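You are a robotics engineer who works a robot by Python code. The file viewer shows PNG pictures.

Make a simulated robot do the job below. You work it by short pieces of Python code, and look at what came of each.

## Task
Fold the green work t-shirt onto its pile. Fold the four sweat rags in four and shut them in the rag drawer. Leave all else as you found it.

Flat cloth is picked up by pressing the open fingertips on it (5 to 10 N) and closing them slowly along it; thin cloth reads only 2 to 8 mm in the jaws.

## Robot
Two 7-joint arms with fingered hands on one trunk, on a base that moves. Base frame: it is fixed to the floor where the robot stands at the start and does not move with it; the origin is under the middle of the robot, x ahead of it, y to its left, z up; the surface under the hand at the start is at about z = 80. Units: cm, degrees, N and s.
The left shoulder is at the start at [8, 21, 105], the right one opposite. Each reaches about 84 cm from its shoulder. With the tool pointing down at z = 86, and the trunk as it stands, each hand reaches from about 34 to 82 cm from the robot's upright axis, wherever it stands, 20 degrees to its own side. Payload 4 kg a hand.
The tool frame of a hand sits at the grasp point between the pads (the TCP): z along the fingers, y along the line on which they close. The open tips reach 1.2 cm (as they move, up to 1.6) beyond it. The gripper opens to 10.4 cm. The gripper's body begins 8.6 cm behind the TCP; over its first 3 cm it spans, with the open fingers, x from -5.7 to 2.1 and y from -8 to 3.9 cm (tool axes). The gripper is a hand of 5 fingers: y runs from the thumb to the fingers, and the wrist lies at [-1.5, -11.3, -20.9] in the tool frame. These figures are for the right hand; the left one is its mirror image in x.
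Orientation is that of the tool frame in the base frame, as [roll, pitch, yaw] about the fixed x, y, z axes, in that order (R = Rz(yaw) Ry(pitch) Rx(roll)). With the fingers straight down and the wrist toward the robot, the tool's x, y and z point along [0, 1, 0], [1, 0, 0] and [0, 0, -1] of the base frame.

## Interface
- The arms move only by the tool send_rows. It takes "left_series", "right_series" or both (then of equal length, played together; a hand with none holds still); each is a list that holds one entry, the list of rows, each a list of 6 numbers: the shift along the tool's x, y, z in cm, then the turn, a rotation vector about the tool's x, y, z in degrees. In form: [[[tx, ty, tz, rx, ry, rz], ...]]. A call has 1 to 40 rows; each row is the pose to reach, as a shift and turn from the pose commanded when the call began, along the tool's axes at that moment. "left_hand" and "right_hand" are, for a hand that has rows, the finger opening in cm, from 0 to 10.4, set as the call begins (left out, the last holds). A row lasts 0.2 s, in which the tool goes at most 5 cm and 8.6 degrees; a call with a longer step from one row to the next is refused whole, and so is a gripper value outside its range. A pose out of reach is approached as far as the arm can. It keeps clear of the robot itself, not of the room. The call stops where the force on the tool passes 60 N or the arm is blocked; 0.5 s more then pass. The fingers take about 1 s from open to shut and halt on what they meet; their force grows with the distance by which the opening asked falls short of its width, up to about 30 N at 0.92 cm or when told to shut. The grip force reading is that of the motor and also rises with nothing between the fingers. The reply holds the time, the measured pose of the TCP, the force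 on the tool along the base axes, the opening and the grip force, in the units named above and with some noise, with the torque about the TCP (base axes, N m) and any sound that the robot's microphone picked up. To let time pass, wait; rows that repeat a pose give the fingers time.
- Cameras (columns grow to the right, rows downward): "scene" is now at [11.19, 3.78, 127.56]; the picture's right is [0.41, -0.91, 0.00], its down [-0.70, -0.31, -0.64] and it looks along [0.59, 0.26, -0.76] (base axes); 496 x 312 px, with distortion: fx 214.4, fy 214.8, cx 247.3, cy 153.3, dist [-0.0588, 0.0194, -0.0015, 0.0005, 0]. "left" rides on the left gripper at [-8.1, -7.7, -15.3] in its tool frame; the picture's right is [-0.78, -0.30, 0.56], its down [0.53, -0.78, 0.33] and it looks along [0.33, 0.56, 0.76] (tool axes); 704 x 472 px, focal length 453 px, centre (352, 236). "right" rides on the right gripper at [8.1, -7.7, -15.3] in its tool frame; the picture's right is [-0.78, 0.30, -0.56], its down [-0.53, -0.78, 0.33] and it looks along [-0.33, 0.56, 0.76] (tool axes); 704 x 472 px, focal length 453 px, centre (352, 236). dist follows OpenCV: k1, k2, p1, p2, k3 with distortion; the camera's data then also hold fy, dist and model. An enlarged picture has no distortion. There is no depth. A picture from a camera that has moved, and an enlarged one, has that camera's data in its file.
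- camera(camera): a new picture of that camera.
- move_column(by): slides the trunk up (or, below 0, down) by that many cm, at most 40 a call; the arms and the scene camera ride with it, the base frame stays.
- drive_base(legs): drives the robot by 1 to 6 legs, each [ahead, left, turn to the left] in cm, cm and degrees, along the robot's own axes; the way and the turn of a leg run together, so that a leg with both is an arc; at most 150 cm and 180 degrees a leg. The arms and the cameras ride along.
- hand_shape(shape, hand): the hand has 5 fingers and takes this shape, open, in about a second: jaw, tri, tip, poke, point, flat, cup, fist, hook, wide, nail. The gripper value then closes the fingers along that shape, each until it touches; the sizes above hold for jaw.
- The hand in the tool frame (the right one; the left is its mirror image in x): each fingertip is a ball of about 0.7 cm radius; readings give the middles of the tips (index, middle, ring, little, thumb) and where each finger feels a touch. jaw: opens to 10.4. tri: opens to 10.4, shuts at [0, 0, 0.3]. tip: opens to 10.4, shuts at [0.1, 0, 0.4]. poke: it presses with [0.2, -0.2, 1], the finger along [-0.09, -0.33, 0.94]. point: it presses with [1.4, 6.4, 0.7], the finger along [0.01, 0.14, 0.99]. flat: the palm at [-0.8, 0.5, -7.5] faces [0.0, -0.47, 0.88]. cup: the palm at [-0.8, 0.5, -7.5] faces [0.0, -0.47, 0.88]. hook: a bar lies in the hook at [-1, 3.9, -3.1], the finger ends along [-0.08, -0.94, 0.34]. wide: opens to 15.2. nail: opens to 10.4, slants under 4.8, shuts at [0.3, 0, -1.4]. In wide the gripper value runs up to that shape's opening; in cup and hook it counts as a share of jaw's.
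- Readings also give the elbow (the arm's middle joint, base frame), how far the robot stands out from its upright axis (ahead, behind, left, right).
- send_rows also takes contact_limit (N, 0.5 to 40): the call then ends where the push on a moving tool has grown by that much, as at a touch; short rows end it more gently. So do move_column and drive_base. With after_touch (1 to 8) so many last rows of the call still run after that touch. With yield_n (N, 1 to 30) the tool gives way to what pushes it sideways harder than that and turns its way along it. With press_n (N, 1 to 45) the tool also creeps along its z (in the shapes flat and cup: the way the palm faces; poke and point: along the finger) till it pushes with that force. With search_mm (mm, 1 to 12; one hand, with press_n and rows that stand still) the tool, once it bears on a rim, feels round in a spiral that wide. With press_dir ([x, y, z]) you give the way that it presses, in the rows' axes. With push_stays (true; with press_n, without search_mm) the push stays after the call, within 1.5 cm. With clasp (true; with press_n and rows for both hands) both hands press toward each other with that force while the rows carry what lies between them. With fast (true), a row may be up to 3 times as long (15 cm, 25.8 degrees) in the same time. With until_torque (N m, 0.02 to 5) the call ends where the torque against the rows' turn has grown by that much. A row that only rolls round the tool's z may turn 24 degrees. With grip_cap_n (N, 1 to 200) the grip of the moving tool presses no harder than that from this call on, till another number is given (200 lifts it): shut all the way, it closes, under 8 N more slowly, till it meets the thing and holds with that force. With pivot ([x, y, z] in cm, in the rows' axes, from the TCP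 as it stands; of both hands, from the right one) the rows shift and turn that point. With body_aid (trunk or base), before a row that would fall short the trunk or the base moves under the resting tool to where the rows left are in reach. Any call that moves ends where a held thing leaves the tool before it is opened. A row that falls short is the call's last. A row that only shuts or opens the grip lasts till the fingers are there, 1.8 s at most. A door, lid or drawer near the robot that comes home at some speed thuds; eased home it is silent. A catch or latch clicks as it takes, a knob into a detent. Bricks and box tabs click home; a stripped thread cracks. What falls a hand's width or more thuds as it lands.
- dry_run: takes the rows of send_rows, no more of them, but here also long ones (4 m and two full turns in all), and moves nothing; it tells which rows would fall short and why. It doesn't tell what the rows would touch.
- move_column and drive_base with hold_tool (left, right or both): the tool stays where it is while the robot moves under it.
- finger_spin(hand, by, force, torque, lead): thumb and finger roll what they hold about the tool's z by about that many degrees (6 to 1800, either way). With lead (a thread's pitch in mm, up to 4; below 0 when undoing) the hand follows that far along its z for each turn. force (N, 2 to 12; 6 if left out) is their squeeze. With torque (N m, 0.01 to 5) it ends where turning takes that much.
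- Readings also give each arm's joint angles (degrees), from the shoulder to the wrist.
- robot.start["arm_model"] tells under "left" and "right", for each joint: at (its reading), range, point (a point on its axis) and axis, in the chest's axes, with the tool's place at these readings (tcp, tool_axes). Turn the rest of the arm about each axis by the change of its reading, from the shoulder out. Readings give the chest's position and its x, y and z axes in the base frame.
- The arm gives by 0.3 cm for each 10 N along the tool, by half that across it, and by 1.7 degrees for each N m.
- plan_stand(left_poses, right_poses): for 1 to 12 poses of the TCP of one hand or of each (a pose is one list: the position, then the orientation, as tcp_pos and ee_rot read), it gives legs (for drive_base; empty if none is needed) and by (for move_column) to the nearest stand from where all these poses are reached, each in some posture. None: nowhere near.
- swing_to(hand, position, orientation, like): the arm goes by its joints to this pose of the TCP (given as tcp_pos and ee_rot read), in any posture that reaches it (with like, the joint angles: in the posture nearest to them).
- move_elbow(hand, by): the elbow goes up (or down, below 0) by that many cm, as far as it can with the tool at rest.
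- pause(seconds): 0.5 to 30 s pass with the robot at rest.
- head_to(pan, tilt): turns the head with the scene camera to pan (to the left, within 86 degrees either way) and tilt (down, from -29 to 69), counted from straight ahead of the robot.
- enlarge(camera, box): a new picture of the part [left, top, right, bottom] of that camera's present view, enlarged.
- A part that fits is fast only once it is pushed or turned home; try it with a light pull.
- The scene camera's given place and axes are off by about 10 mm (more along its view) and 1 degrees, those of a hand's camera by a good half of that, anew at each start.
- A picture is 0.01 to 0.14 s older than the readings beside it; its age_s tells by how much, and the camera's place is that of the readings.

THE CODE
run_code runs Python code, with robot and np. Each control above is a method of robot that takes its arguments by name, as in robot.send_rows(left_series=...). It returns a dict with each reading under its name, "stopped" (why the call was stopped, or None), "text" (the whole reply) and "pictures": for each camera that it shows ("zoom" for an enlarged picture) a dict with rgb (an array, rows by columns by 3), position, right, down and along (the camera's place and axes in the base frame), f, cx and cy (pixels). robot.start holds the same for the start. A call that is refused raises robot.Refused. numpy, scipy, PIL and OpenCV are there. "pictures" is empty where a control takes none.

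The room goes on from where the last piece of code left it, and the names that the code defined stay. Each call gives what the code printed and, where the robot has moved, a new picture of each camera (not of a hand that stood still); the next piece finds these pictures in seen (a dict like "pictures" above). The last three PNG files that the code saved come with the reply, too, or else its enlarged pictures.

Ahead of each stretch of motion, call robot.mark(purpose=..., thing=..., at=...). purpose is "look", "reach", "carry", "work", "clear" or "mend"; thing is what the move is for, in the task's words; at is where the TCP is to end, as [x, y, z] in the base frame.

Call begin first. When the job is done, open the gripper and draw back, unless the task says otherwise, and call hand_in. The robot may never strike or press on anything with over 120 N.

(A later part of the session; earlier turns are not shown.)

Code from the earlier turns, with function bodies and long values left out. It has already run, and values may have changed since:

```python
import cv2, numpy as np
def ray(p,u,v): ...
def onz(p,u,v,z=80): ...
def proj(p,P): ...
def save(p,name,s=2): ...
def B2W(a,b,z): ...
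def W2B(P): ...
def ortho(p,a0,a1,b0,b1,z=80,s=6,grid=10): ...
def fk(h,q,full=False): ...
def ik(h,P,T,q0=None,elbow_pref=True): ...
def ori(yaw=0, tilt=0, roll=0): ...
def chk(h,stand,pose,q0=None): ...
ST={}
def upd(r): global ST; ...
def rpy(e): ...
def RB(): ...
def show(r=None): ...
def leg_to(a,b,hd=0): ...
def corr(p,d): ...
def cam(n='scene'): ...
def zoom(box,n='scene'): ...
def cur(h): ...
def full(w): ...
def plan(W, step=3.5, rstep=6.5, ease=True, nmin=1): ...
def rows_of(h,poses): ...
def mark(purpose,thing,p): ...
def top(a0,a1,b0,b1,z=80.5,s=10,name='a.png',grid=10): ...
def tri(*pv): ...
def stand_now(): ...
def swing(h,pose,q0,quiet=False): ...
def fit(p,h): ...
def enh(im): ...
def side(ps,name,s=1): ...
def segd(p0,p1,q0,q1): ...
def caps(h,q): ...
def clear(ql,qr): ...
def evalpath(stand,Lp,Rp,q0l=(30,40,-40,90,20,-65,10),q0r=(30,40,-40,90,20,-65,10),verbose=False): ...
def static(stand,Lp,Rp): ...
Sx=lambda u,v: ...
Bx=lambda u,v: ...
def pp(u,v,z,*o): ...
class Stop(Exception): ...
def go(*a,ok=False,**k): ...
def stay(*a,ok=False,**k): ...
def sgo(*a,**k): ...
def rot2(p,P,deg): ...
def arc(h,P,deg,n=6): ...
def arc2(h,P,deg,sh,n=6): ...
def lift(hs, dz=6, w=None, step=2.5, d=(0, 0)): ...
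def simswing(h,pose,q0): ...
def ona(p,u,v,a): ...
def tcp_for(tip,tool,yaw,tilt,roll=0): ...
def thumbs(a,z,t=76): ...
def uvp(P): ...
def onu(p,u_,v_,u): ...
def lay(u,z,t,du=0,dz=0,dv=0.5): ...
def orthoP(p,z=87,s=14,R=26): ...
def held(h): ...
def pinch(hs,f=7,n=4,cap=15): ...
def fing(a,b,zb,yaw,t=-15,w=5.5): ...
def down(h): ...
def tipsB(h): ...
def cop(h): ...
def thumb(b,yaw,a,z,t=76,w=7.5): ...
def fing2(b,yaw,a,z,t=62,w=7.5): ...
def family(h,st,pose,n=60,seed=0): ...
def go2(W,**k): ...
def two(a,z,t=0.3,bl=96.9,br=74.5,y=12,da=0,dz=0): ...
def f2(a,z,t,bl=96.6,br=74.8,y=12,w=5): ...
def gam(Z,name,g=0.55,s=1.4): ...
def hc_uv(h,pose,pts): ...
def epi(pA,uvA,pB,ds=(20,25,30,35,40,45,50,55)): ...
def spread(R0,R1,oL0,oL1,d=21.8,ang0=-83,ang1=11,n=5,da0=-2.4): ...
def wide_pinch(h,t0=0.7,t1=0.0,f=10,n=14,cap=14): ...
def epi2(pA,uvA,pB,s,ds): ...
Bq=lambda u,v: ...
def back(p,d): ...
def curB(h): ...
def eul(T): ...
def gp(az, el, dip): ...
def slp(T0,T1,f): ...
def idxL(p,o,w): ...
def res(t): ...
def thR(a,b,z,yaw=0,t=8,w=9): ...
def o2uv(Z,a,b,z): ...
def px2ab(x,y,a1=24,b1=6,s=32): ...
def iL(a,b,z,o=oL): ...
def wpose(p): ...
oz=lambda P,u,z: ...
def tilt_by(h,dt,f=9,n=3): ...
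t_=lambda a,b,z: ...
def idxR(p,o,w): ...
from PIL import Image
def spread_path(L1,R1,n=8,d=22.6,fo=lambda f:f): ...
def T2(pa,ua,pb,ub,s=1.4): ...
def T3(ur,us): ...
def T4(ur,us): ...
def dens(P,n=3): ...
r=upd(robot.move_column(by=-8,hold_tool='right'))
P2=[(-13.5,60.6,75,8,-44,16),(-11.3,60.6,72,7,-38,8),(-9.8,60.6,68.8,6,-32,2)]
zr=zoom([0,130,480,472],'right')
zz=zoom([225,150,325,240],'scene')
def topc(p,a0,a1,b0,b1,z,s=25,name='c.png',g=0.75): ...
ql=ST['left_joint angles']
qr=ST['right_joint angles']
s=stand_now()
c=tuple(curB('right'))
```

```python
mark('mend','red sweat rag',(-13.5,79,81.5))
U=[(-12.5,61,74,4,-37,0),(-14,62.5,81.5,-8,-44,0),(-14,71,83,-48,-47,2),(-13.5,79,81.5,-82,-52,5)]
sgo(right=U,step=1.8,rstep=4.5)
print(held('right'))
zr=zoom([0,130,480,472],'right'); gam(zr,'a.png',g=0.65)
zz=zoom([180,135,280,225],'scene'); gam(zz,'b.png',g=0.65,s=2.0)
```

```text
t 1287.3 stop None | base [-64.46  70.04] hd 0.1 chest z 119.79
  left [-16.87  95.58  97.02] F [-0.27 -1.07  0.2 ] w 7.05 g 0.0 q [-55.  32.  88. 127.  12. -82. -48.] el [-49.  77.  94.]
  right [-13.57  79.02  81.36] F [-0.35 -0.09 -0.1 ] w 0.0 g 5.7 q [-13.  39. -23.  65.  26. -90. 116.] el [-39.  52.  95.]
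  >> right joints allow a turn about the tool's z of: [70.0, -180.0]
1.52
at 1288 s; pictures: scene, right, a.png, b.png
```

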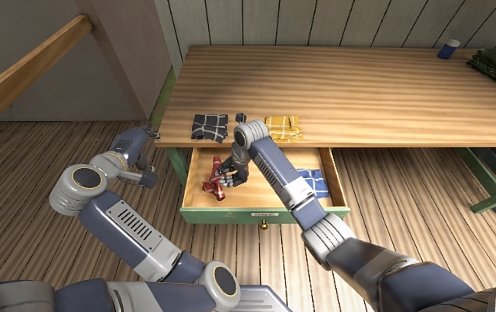

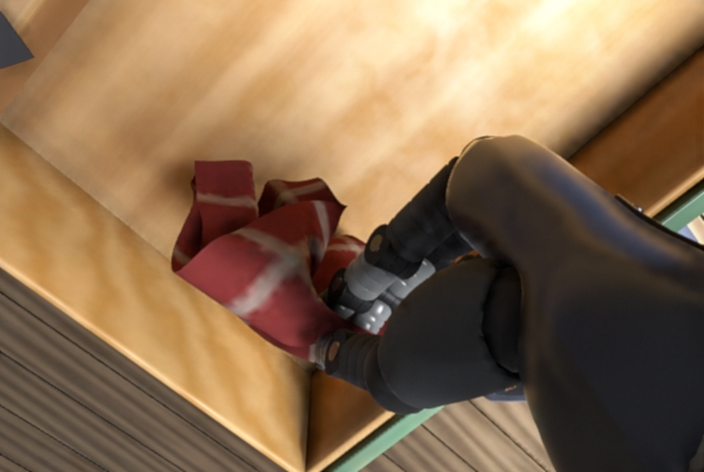

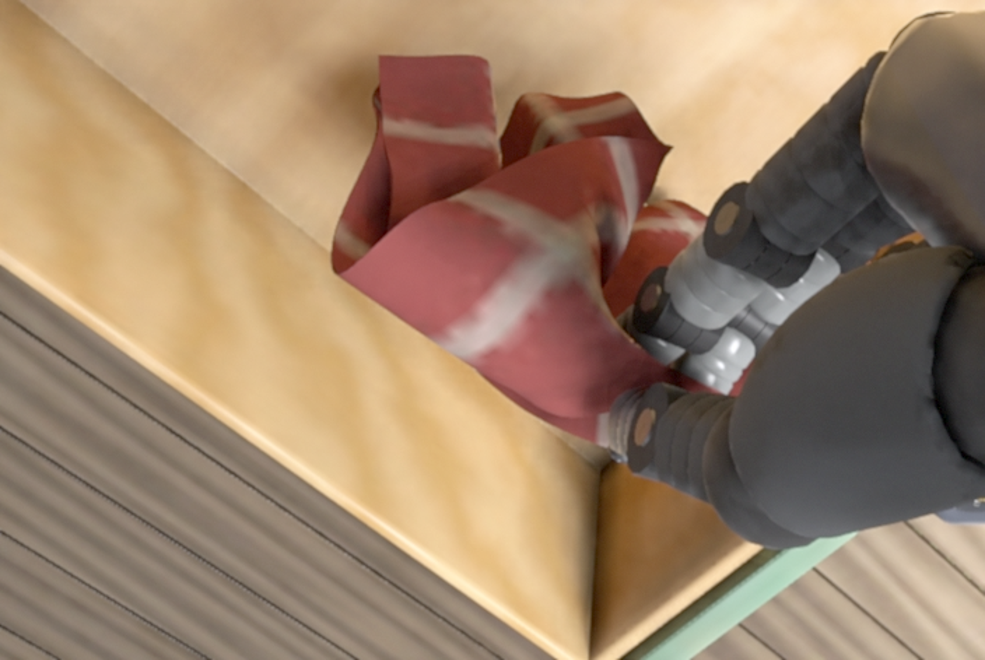

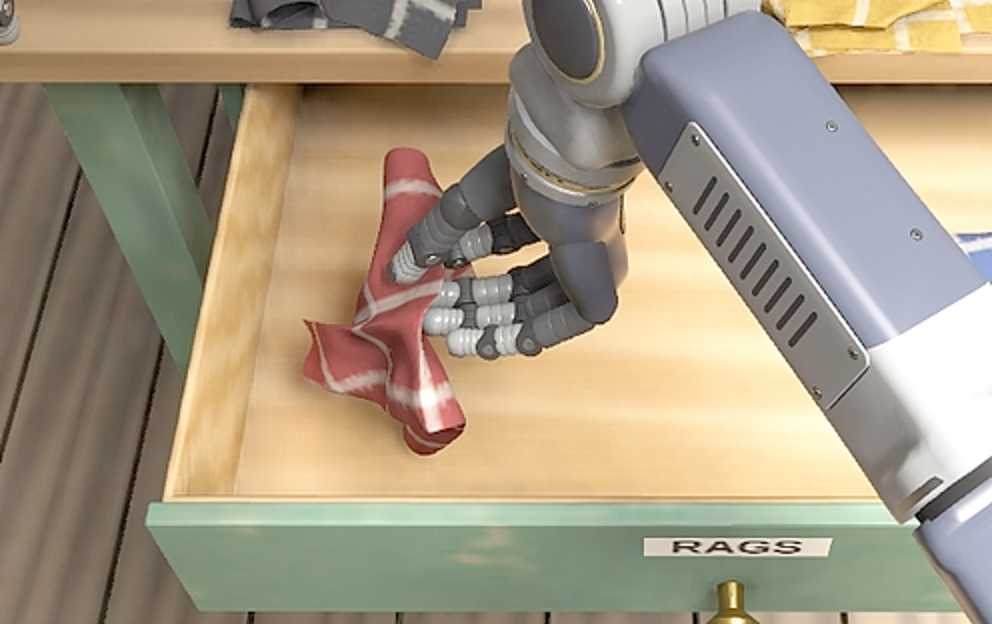

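```python
mark('mend','red sweat rag',(-14,63,72))
D=[(-10.5,79.5,79.6,-84,-52,4),(-12,76.5,77.8,-86,-54,3),(-13.5,72.5,76,-88,-55,2),(-14,68,74,-90,-55,0),(-14,63,71.8,-90,-55,0)]
sgo(right=D,step=1.2,rstep=3)
print(held('right'))
zr=zoom([0,130,480,472],'right'); gam(zr,'a.png',g=0.65)
zz=zoom([205,140,305,230],'scene'); gam(zz,'b.png',g=0.65,s=2.0)
```

```text
t 1292.5 stop None | base [-64.46  70.04] hd 0.1 chest z 119.73
  left [-16.88  95.52  97.03] F [ 0.24 -0.83 -0.2 ] w 7.05 g 0.1 q [-55.  32.  88. 127.  11. -82. -48.] el [-49.  77.  94.]
  right [-14.13  63.04  71.85] F [-0.57 -0.12  0.  ] w 0.0 g 6.3 q [  7.  26. -18.  64.  25. -86.  99.] el [-45.  47.  92.]
  >> right joints allow a turn about the tool's z of: [60.0, -150.0]
1.52
at 1293 s; pictures: scene, right, a.png, b.png
```

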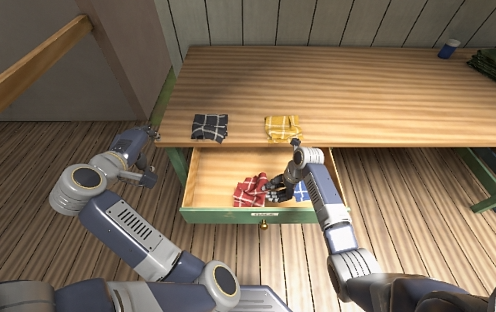

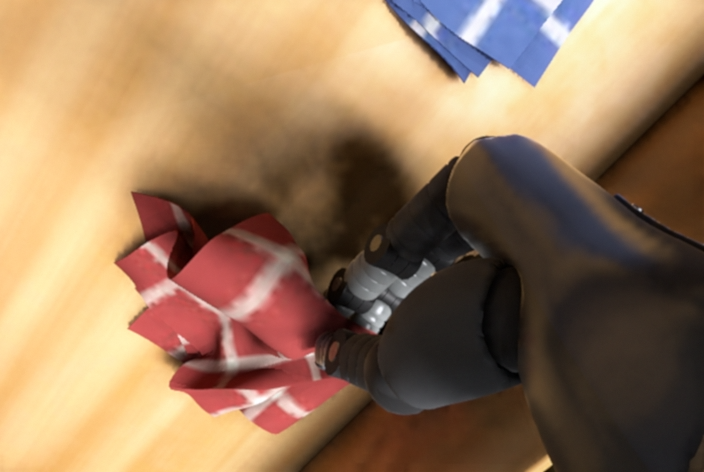

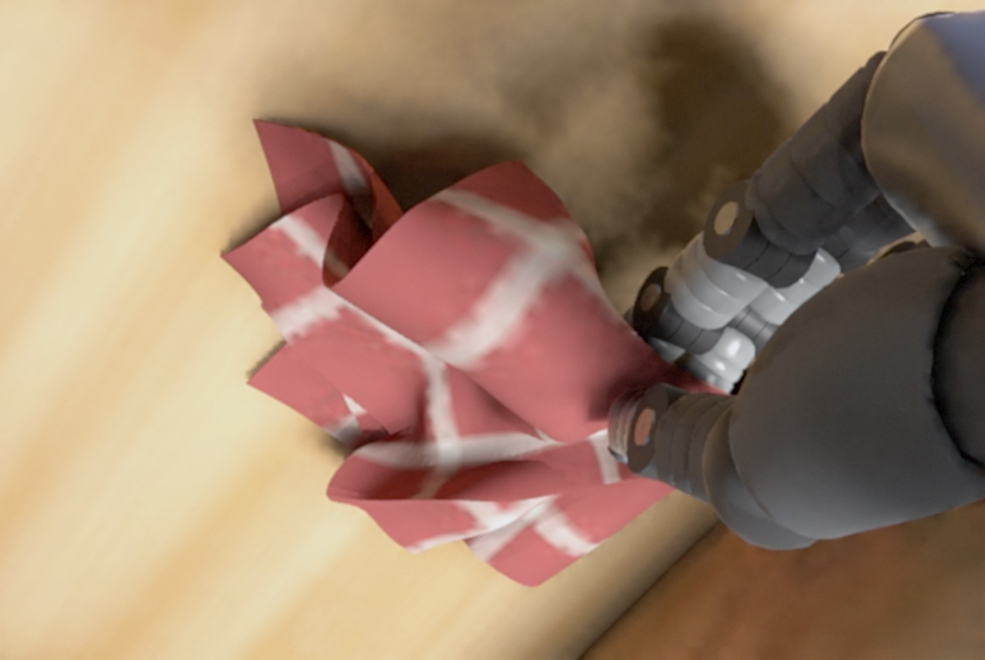

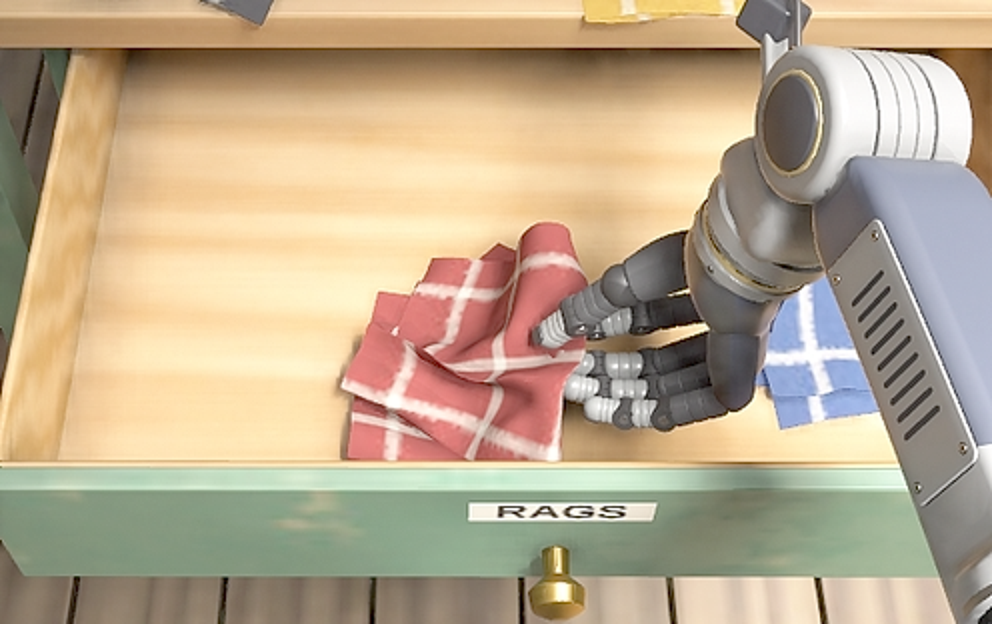

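```python
ql=ST['left_joint angles'];qr=ST['right_joint angles'];s=stand_now()
Rh=(-14,59.5,68.3,-90,-45,0)
c=tuple(curB('left'))
for q0 in (ql,[-10,25,25,115,-15,-80,-10]):
  for yw in (-90,-65):
    Lp=dens([c,(-13,84,85,yw*0.6,5,0),(-9,71,70,yw,-15,0),(-9,71,67.5,yw,-15,0),(-8,78,67.5,yw,-15,0),(-14,69,67.5,yw,-15,0),(-16,78,67.5,yw,-15,0)],2)
    print(yw,evalpath(s,Lp,[Rh]*len(Lp),q0,qr,verbose=False))
    q=np.array(q0,float);Rz=np.eye(3)
    for p in Lp: q,e,er=ik('left',np.array(p[:3])-[s[0],s[1],s[3]],ori(*p[3:]),q)
    print('   ',np.round(q),np.round(fk('left',q,True)[2][3]+[s[0],s[1],s[3]]))
```

```text
-90 [ 0.  13.7  3.4  2.9]
    [-34.  35.  48.  54.  -3. -82. -97.] [-44.  81.  94.]
-65 [ 0.  25.7  3.5  1.3]
    [-43.  32.  58.  61.  -5. -74. -76.] [-47.  80.  94.]
-90 [ 0.  13.7  3.4  5.8]
    [-13.  29.   6.  54.  19. -80. -85.] [-44.  88.  93.]
-65 [ 0.  28.7  3.5  5.8]
    [-17.  24.  10.  61.  15. -73. -61.] [-47.  88.  92.]
at 1293 s; pictures: none, as the robot has not moved
```

```python
mark('mend','red sweat rag',(-11,79,77))
Lp=[(-15,90,92,-30,14,0),(-13,84,84,-58,0,0),(-11,80,77,-80,-12,0)]
Rp=[(-14,61.6,70.6,-90,-52,0),(-14,60.4,69.3,-90,-48,0),(-14,59.3,68.4,-90,-45,0)]
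sgo(left=Lp,right=Rp,lh=3,rh=0,grip_cap_n=10,step=3,rstep=6)
print(held('right'))
zr=zoom([0,130,480,472],'right'); gam(zr,'a.png',g=0.65)
zz=zoom([205,140,305,230],'scene'); gam(zz,'b.png',g=0.65,s=2.0)
zl=zoom([330,60,704,400],'left'); gam(zl,'c.png',g=0.65)
```

```text
t 1296.5 stop None | base [-64.46  70.04] hd 0.1 chest z 119.71
  left [-10.83  80.    76.98] F [0.8  0.46 0.  ] w 3.08 g 0.1 q [-27.  43.  44.  60.  -3. -92. -89.] el [-40.  81.  97.]
  right [-14.06  59.29  68.29] F [-0.17 -0.79 -0.1 ] w 0.0 g 9.6 q [  8.  26. -21.  60.  17. -84.  99.] el [-45.  47.  92.]
  >> left joints allow a turn about the tool's z of: [50.0, -180.0]
  >> right joints allow a turn about the tool's z of: [50.0, -150.0]
1.46
at 1296 s; pictures: scene, right, left, a.png, b.png, c.png
```

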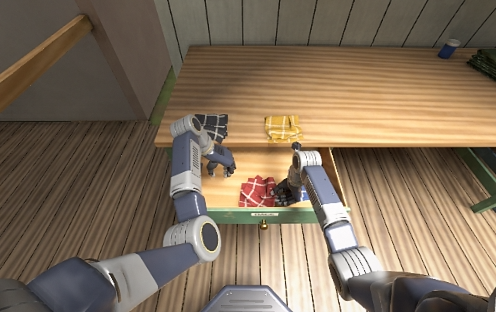

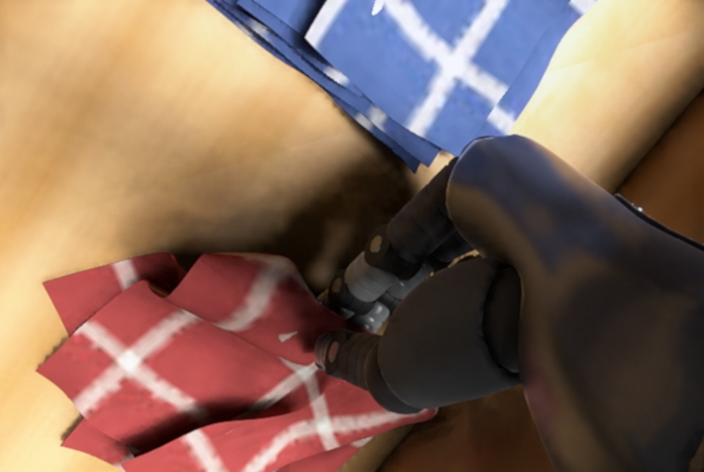

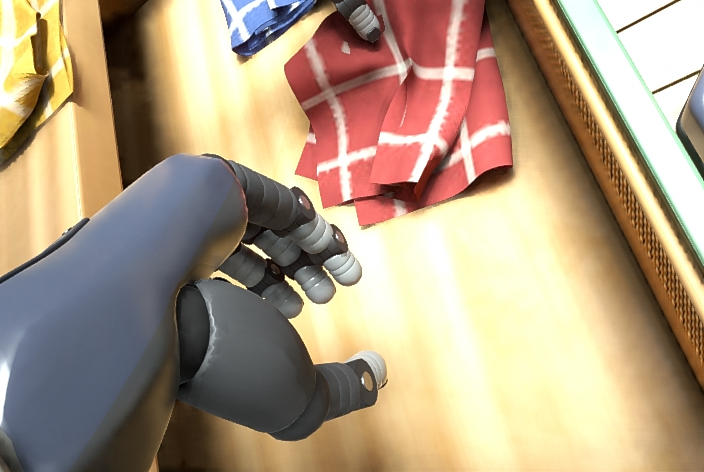

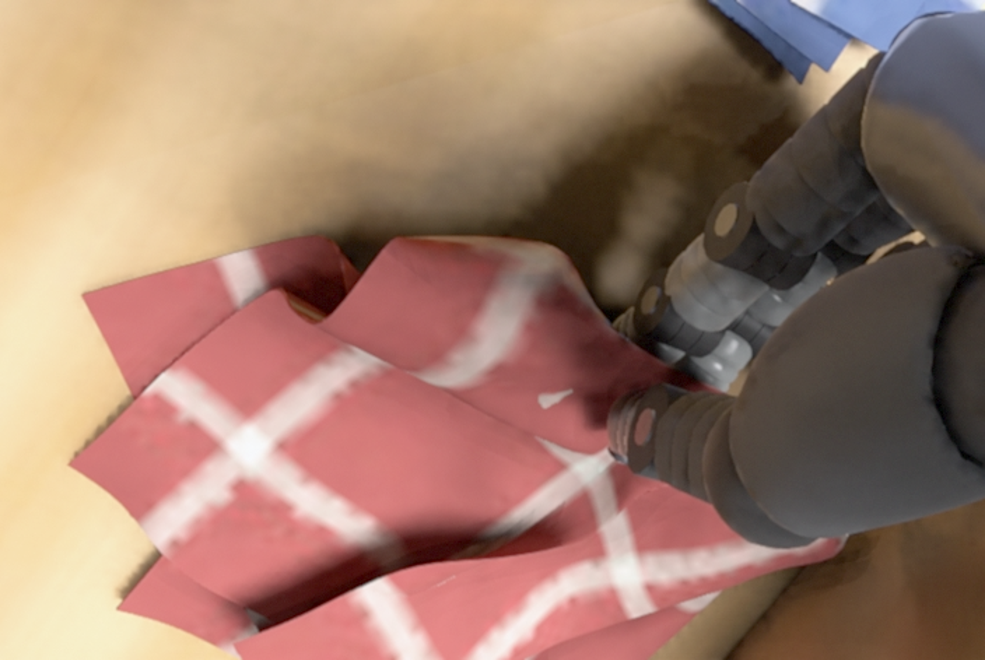

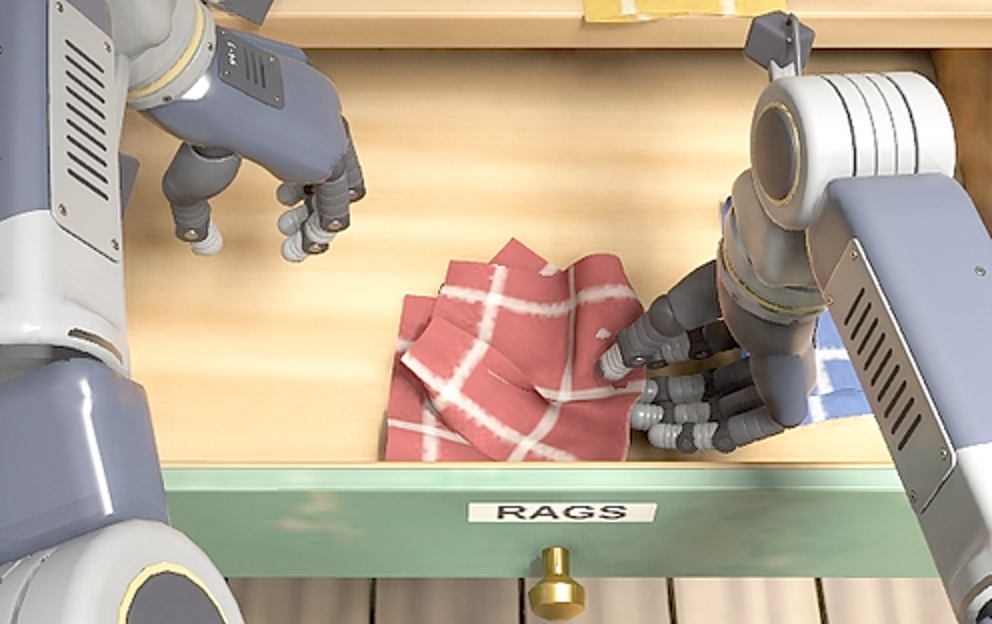

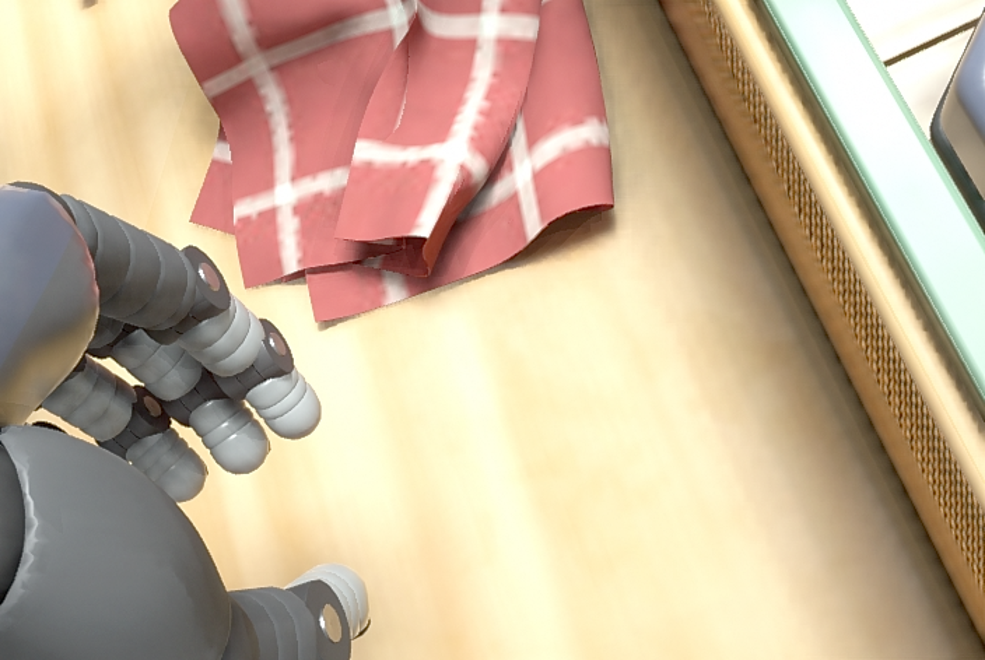

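```python
def T5(ul,us=None,ur=None):
    v=[(zl,(ul[0]/1.4,ul[1]/1.4))]
    if us: v.append((zz,(us[0]/2,us[1]/2)))
    if ur: v.append((zr,(ur[0]/1.4,ur[1]/1.4)))
    return np.round(tri(*v),1)
for n,ul,us,ur in [('nose end',(336,238),(437,318),(232,643)),('nose stripe',(355,150),(487,343),(375,580)),('top fold end',(425,237),(402,360),None),('top X',(456,152),(451,393),None),('top X2',(488,22),(527,447),(622,571)),('L1 corner',(245,287),(449,260),(70,463)),('L1 X',(286,194),(493,304),(250,447)),('cX',(191,221),(513,238),(83,295)),('cY',(318,322),(403,296),(118,608)),('bot X',(522,172),(430,430),None),('far X',(250,66),(574,299),None)]:
    print(n,T5(ul,us,ur))
print('bot fold end',np.round(W2B(onz(zl,612/1.4,206/1.4,66.5)),1))
topc(cam('left'),-26,-2,52,78,66.6,name='a.png')
print(tipsB('left'))
```

```text
nose end [-10.3  70.4  67.7   0.3]
nose stripe [-12.   67.6  67.6   0.3]
top fold end [-13.4  72.1  68.2   0.1]
top X [-15.1  69.4  67.2   0. ]
top X2 [-17.7  65.3  66.5   0.3]
L1 corner [-5.3 69.5 65.7  0.1]
L1 X [-8.4 67.  66.   0.3]
cX [-3.7 65.7 65.6  0.2]
cY [-8.  72.3 66.   0.2]
bot X [-16.7  70.6  65.9   0.1]
far X [-9.1 62.2 67.4  0.1]
bot fold end [-18.8  73.2  66.5]
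[[-11.1  77.8  76.2]
 [ -9.4  78.2  76.1]
 [ -7.6  78.3  76.5]
 [ -6.2  78.1  77.6]
 [-11.2  82.4  77.2]]
at 1296 s; pictures: a.png
```

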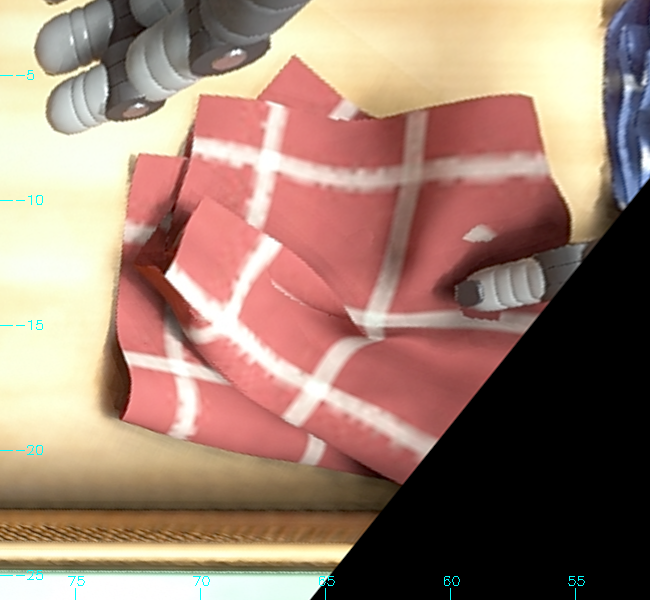

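```python
o=(-90,-12,0)
t0=np.array(ST['left_fingertips'])[0]
def iL(p,o=o): return (*(np.array(p,float)-ori(*o)@t0),*o)
mark('mend','red sweat rag',iL((-14.5,69.0,67.05))[:3])
sgo(left=[iL((-8.6,71,72)),iL((-8.3,68.6,68.6)),iL((-8.6,68.5,67.05))],step=2.0,quiet=True)
print(tipsB('left')[0],ST['left_wrist_force'])
go(left=[iL((-11.5,68.8,67.05)),iL((-14.5,69.0,67.05))],step=0.8,contact_limit=4)
print(tipsB('left')[0])
zr=zoom([0,130,480,472],'right'); gam(zr,'a.png',g=0.65)
zz=zoom([205,140,305,230],'scene'); gam(zz,'b.png',g=0.65,s=2.0)
```

```text
[-8.7 68.4 67.1] [-0.1, 0.3, -0.3]
t 1302.9 stop None | base [-64.46  70.04] hd 0.1 chest z 119.71
  left [-13.83  71.13  67.83] F [-0.34  0.54 -0.5 ] w 3.08 g 0.0 q [-34.  40.  43.  44.  -2. -76. -91.] el [-42.  80.  96.]
  right [-14.04  59.28  68.3 ] F [ 0.13  0.06 -0.2 ] w 0.0 g 9.6 q [  8.  26. -21.  60.  17. -84.  99.] el [-45.  47.  92.]
  >> left joints allow a turn about the tool's z of: [30.0, -140.0]
[-14.4  69.   67. ]
at 1303 s; pictures: scene, left, a.png, b.png
```

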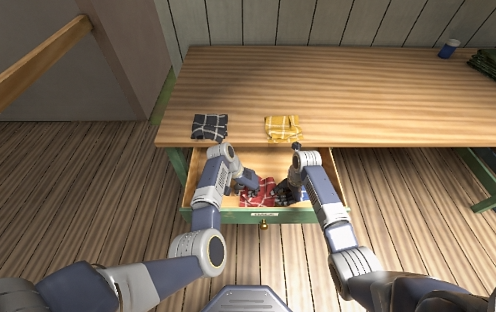

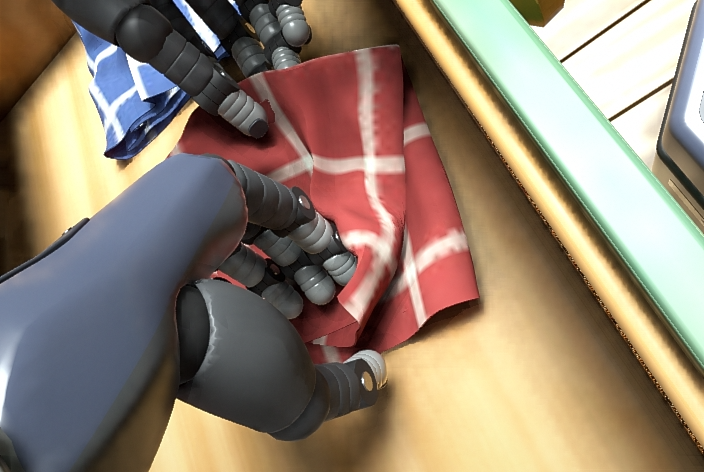

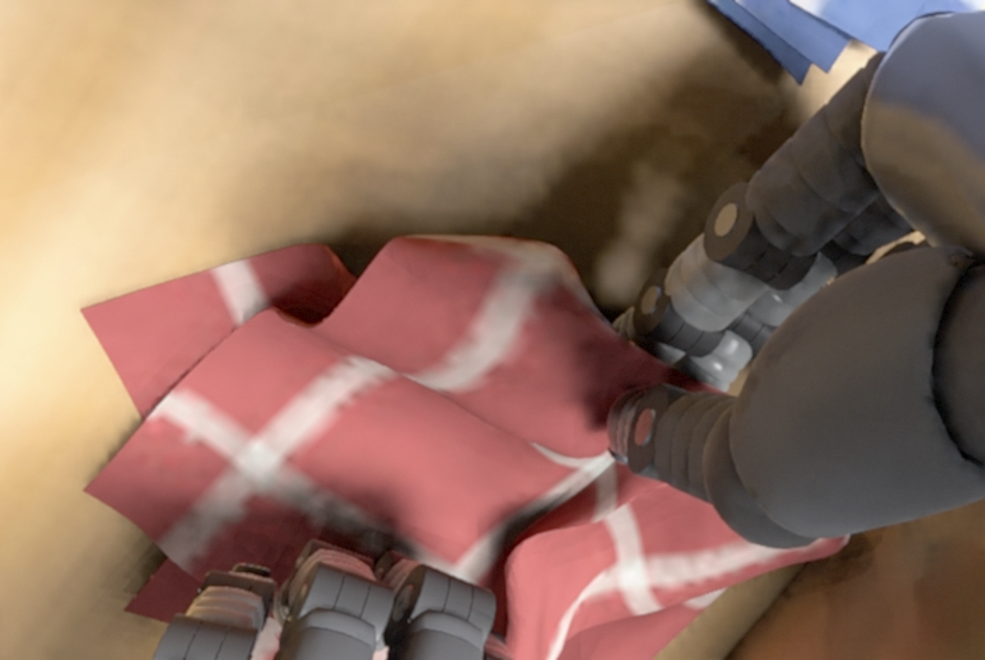

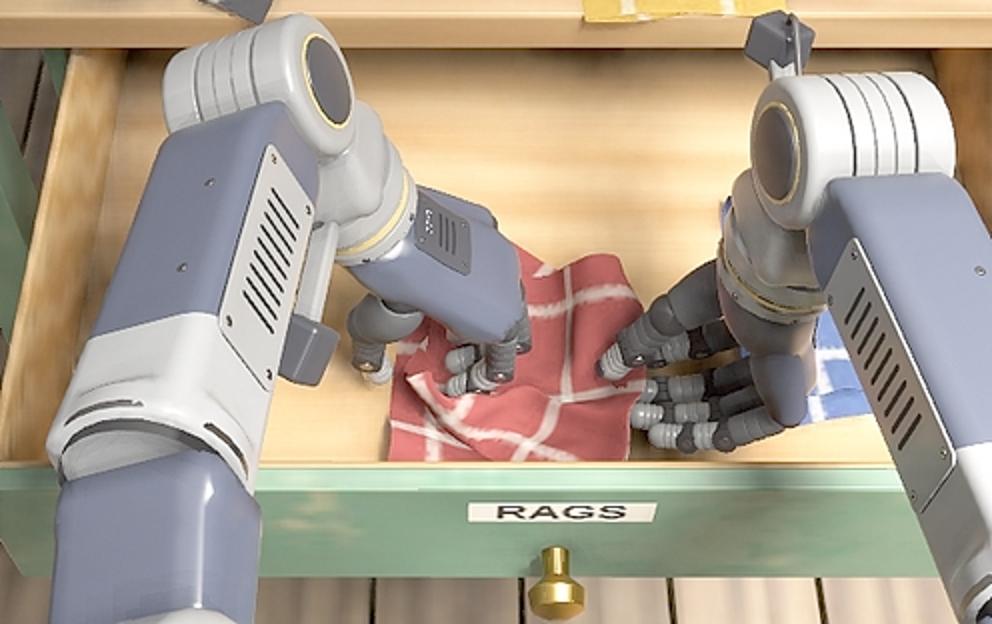

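```python
mark('mend','red sweat rag',iL((-19.3,71,67.1))[:3])
go(left=[iL((-16.8,70.0,67.05)),iL((-19.3,70.8,67.1))],step=0.8,contact_limit=4)
print(tipsB('left')[0])
zl=zoom([200,20,560,400],'left'); gam(zl,'c.png',g=0.65)
zz=zoom([205,140,305,230],'scene'); gam(zz,'b.png',g=0.65,s=2.0)
```

```text
t 1305.6 stop None | base [-64.46  70.04] hd 0.1 chest z 119.71
  left [-18.75  72.98  67.95] F [ 0.18 -0.7   0.  ] w 3.09 g 0.0 q [-42.  30.  45.  60.   4. -82. -90.] el [-47.  81.  93.]
  right [-14.05  59.28  68.3 ] F [-0.1  -0.28 -0.5 ] w 0.0 g 10.5 q [  8.  26. -21.  60.  17. -84.  99.] el [-45.  47.  92.]
  >> left joints allow a turn about the tool's z of: [60.0, -170.0]
[-19.3  70.9  67.2]
at 1306 s; pictures: scene, left, c.png, b.png
```

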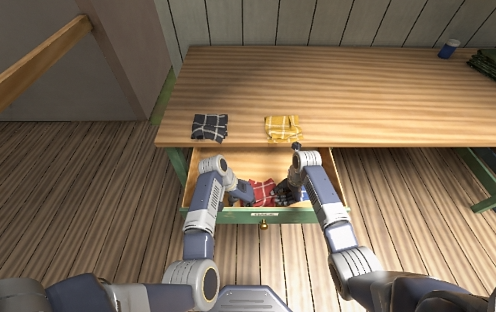

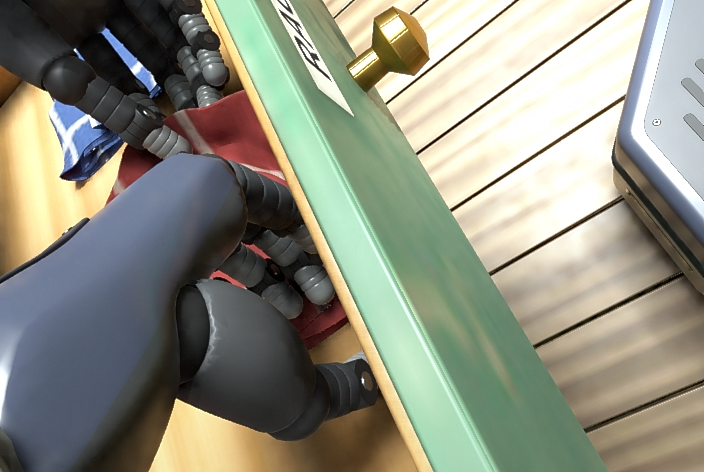

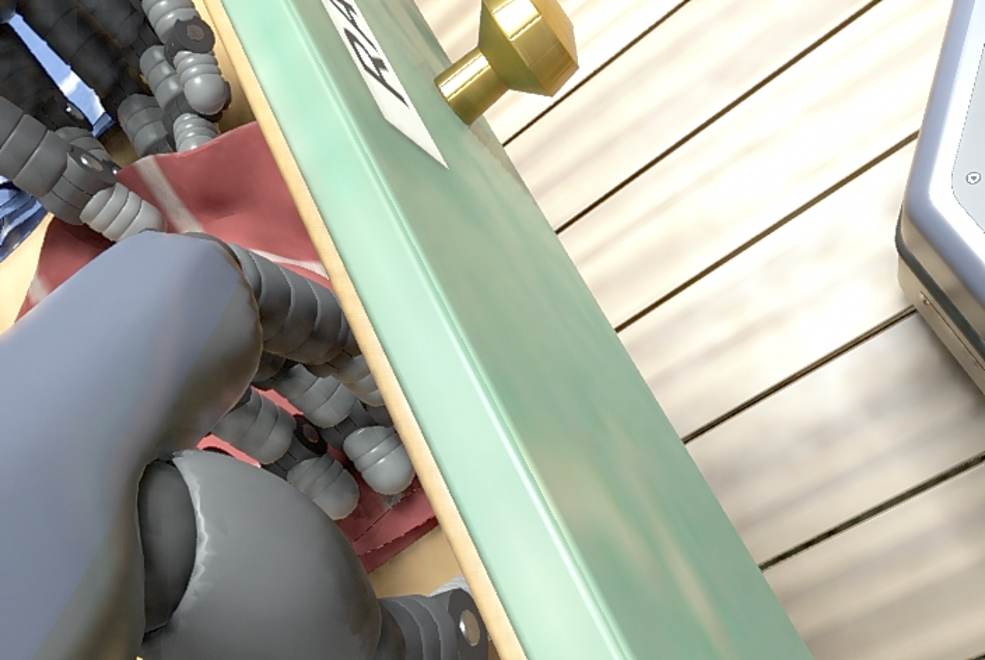

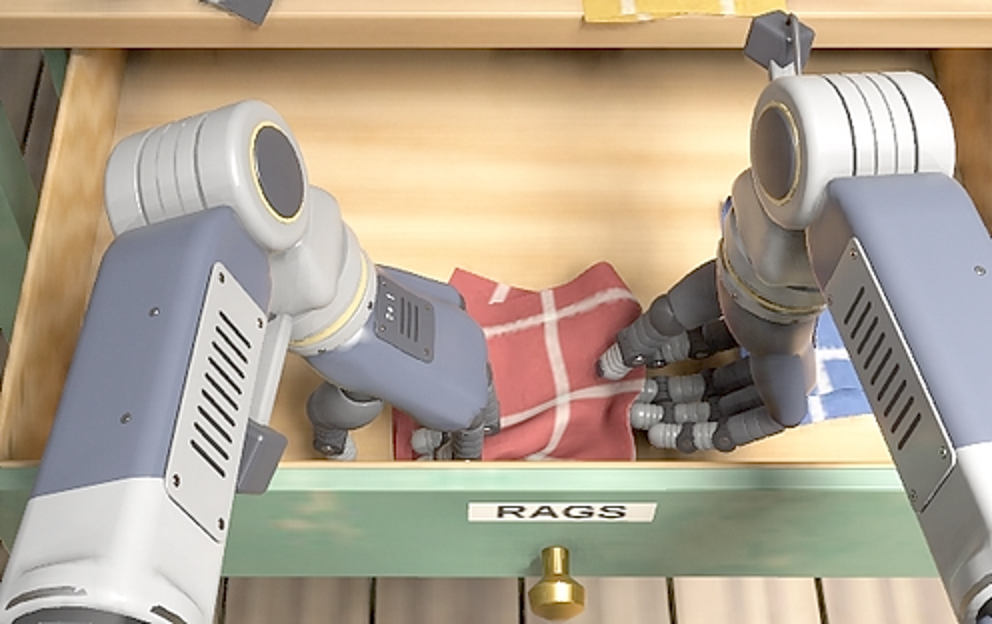

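```python
mark('mend','red sweat rag',(-9.5,77,76))
go(left=[iL((-19.0,71,69.5)),iL((-15,72.5,73)),(-9.5,77,76,-90,-12,0)],step=2.0,quiet=True)
zr=zoom([0,130,480,472],'right'); gam(zr,'a.png',g=0.65)
zz=zoom([205,140,305,230],'scene'); gam(zz,'b.png',g=0.65,s=2.0)
pl=cam('left');topc(pl,-26,-2,52,78,66.4,name='c.png')
```

```text
at 1308 s; pictures: scene, left, a.png, b.png, c.png
```

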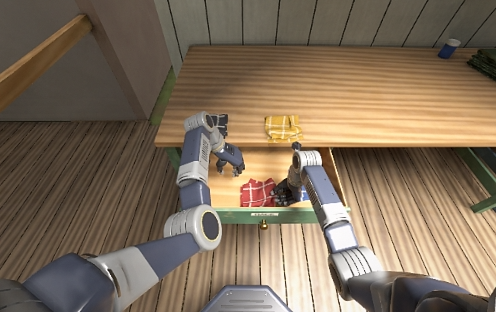

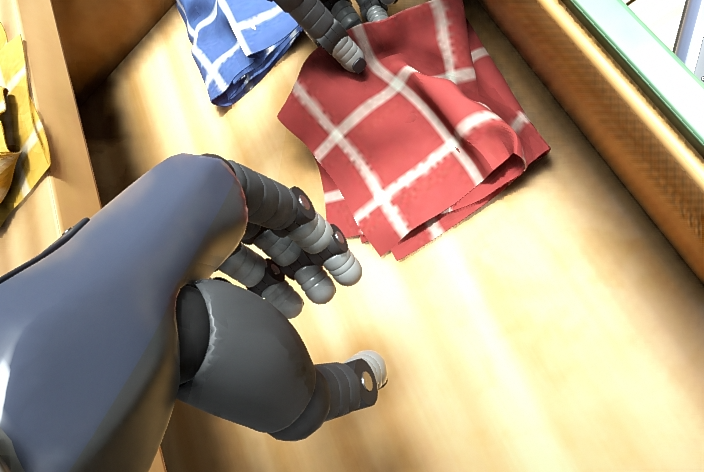

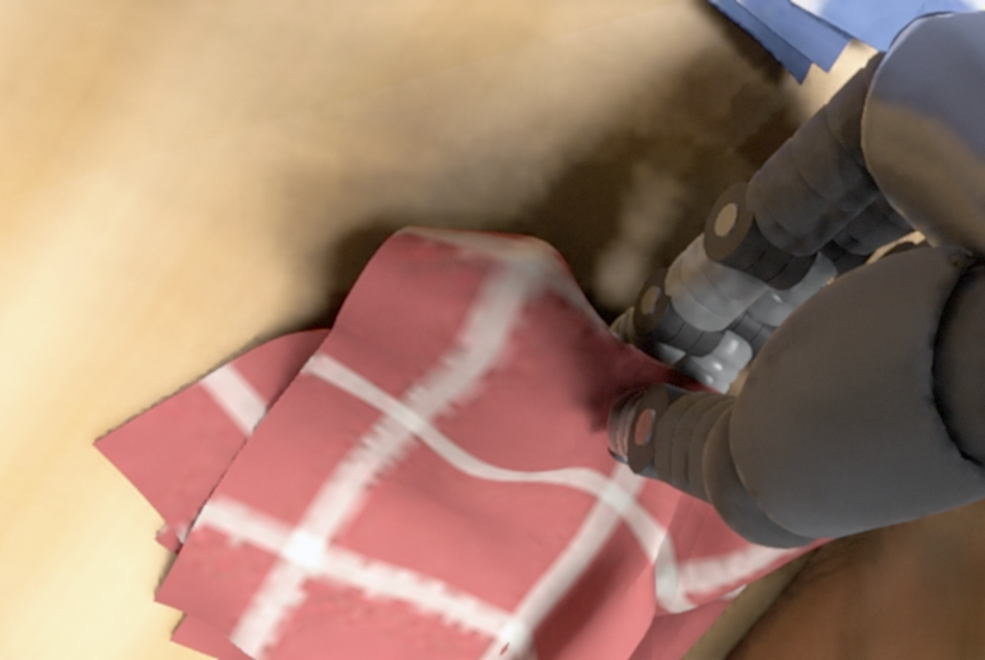

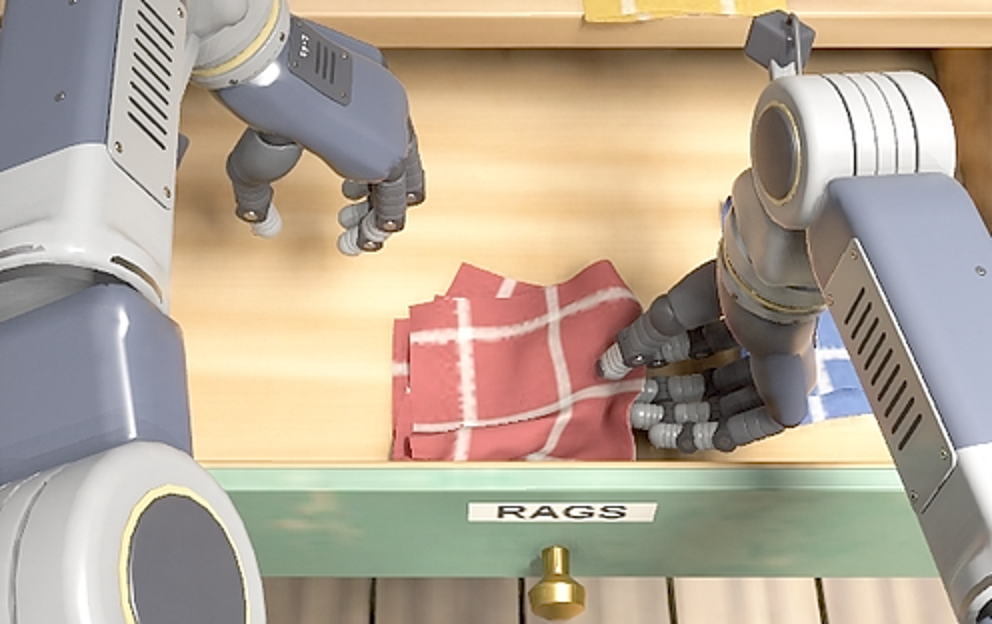

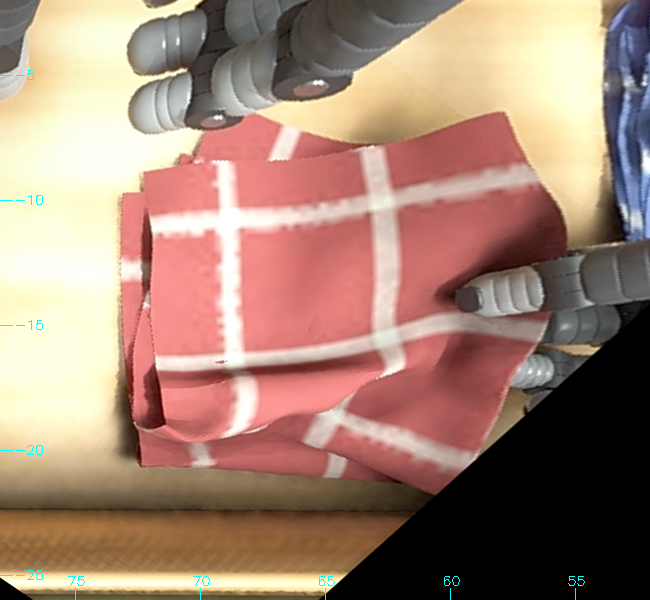

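```python
mark('clear','red sweat rag',(-12,53,82))
go(right=[(-14,59.1,68.7,-90,-38,0)],rh=2.2,nmin=4,quiet=True,ok=True)
go(right=[(-14,57.6,69.1,-90,-36,0),(-14,55.8,70.2,-90,-32,0),(-13.5,54.3,73.5,-86,-26,0),(-12,53,82,-60,-10,0)],step=1.5,rstep=5,ok=True)
zz=zoom([205,140,305,230],'scene'); gam(zz,'b.png',g=0.65,s=2.0)
pl=cam('left');topc(pl,-26,-2,50,78,66.4,name='c.png')
zl=zoom([250,0,580,280],'left'); gam(zl,'a.png',g=0.8)
```

```text
t 1312.0 stop None | base [-64.46  70.04] hd 0.1 chest z 119.74
  left [-9.6  77.05 76.03] F [ 0.76  0.05 -0.2 ] w 3.08 g 0.1 q [-26.  47.  41.  48.  -4. -90. -94.] el [-38.  81.  98.]
  right [-12.03  53.06  82.04] F [-0.38 -0.18  0.4 ] w 2.21 g 0.1 q [  11.   34.  -38.   80.   -7. -105.   80.] el [-42.  45.  94.]
  >> right joints allow a turn about the tool's z of: [30.0, -210.0]
at 1312 s; pictures: scene, right, b.png, c.png, a.png
```

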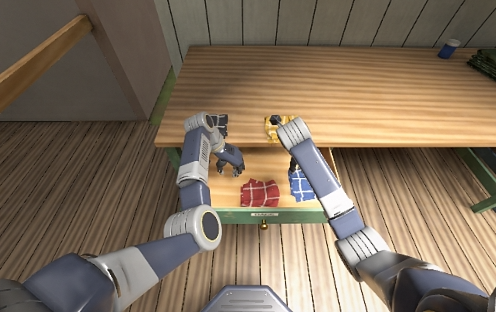

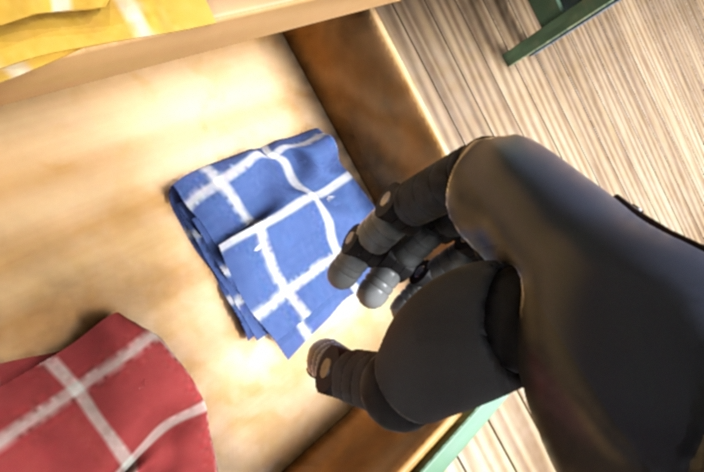

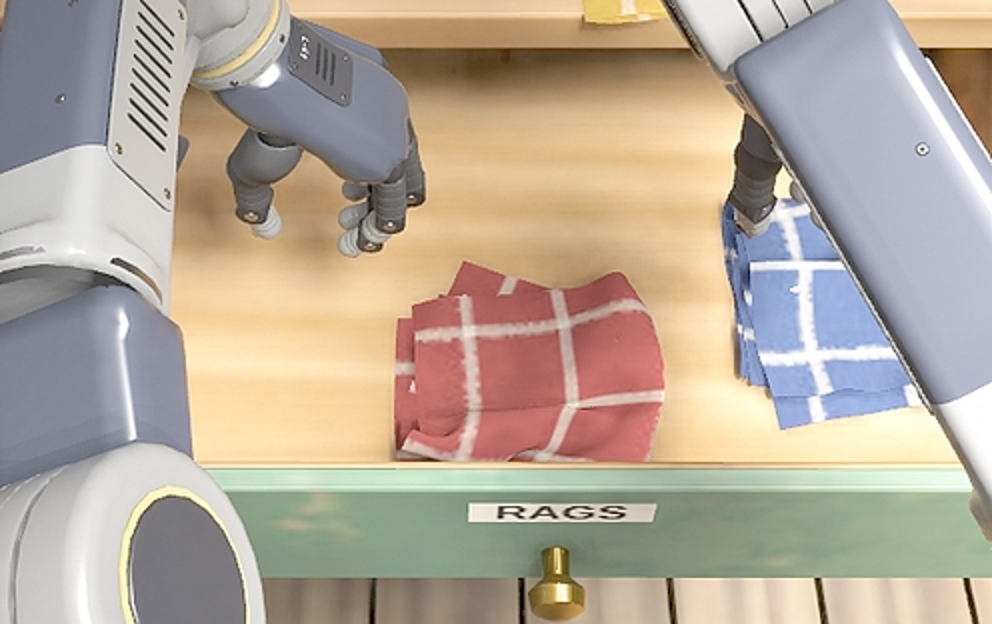

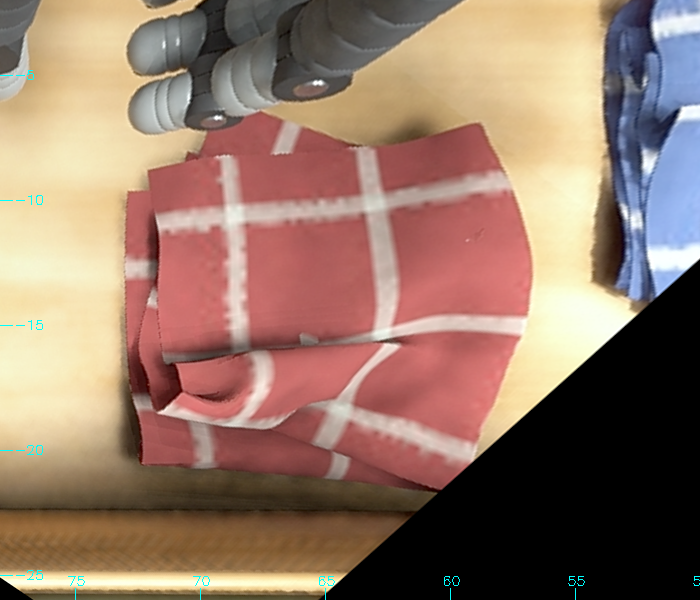

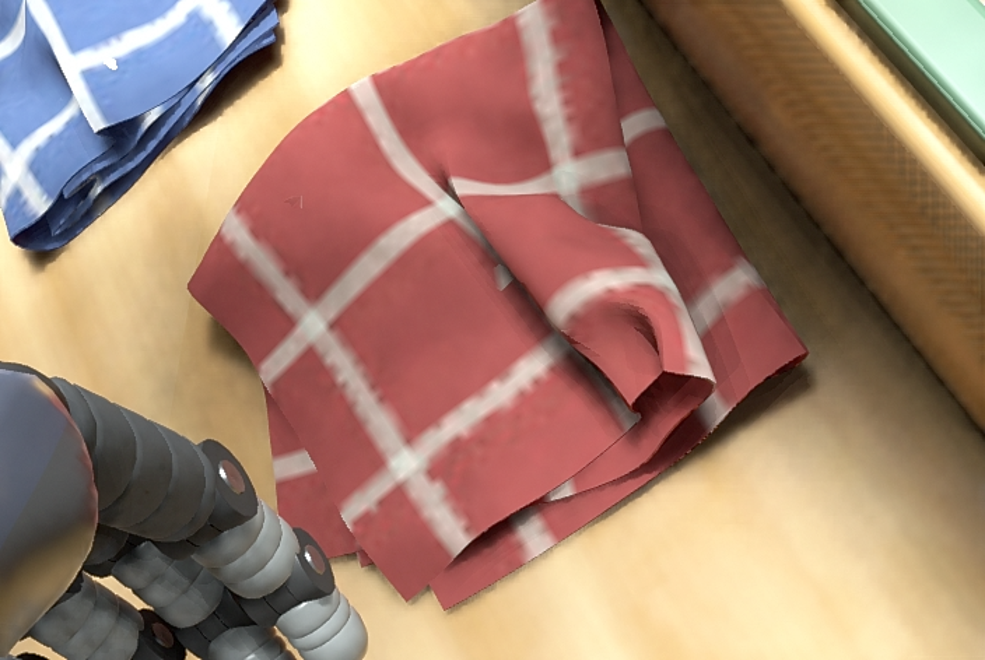

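```python
for n,ul,us in [('crest end',(712,383),(402,449)),('notch',(663,372),(412,430)),('L1 corner',(408,600),(412,304)),('X',(402,467),(468,330)),('X2',(313,325),(563,322)),('X3',(447,210),(572,405)),('stripe at pleat',(553,318),(473,430)),('ridge far',(190,287),(615,272)),('ridge mid',(358,85),(663,397))]:
    print(n,T5(ul,us))
```

```text
crest end [-18.5  72.1  67.4   0. ]
notch [-17.7  71.5  68.2   0.1]
L1 corner [-8.5 71.7 65.5  0.1]
X [-10.3  68.4  65.8   0. ]
X2 [-10.   62.8  66.1   0. ]
X3 [-15.2  62.6  66.    0. ]
stripe at pleat [-16.5  67.9  66.3   0.5]
ridge far [-7.4 59.7 67.3  0. ]
ridge mid [-15.1  57.5  66.7   0. ]
at 1312 s; pictures: none, as the robot has not moved
```

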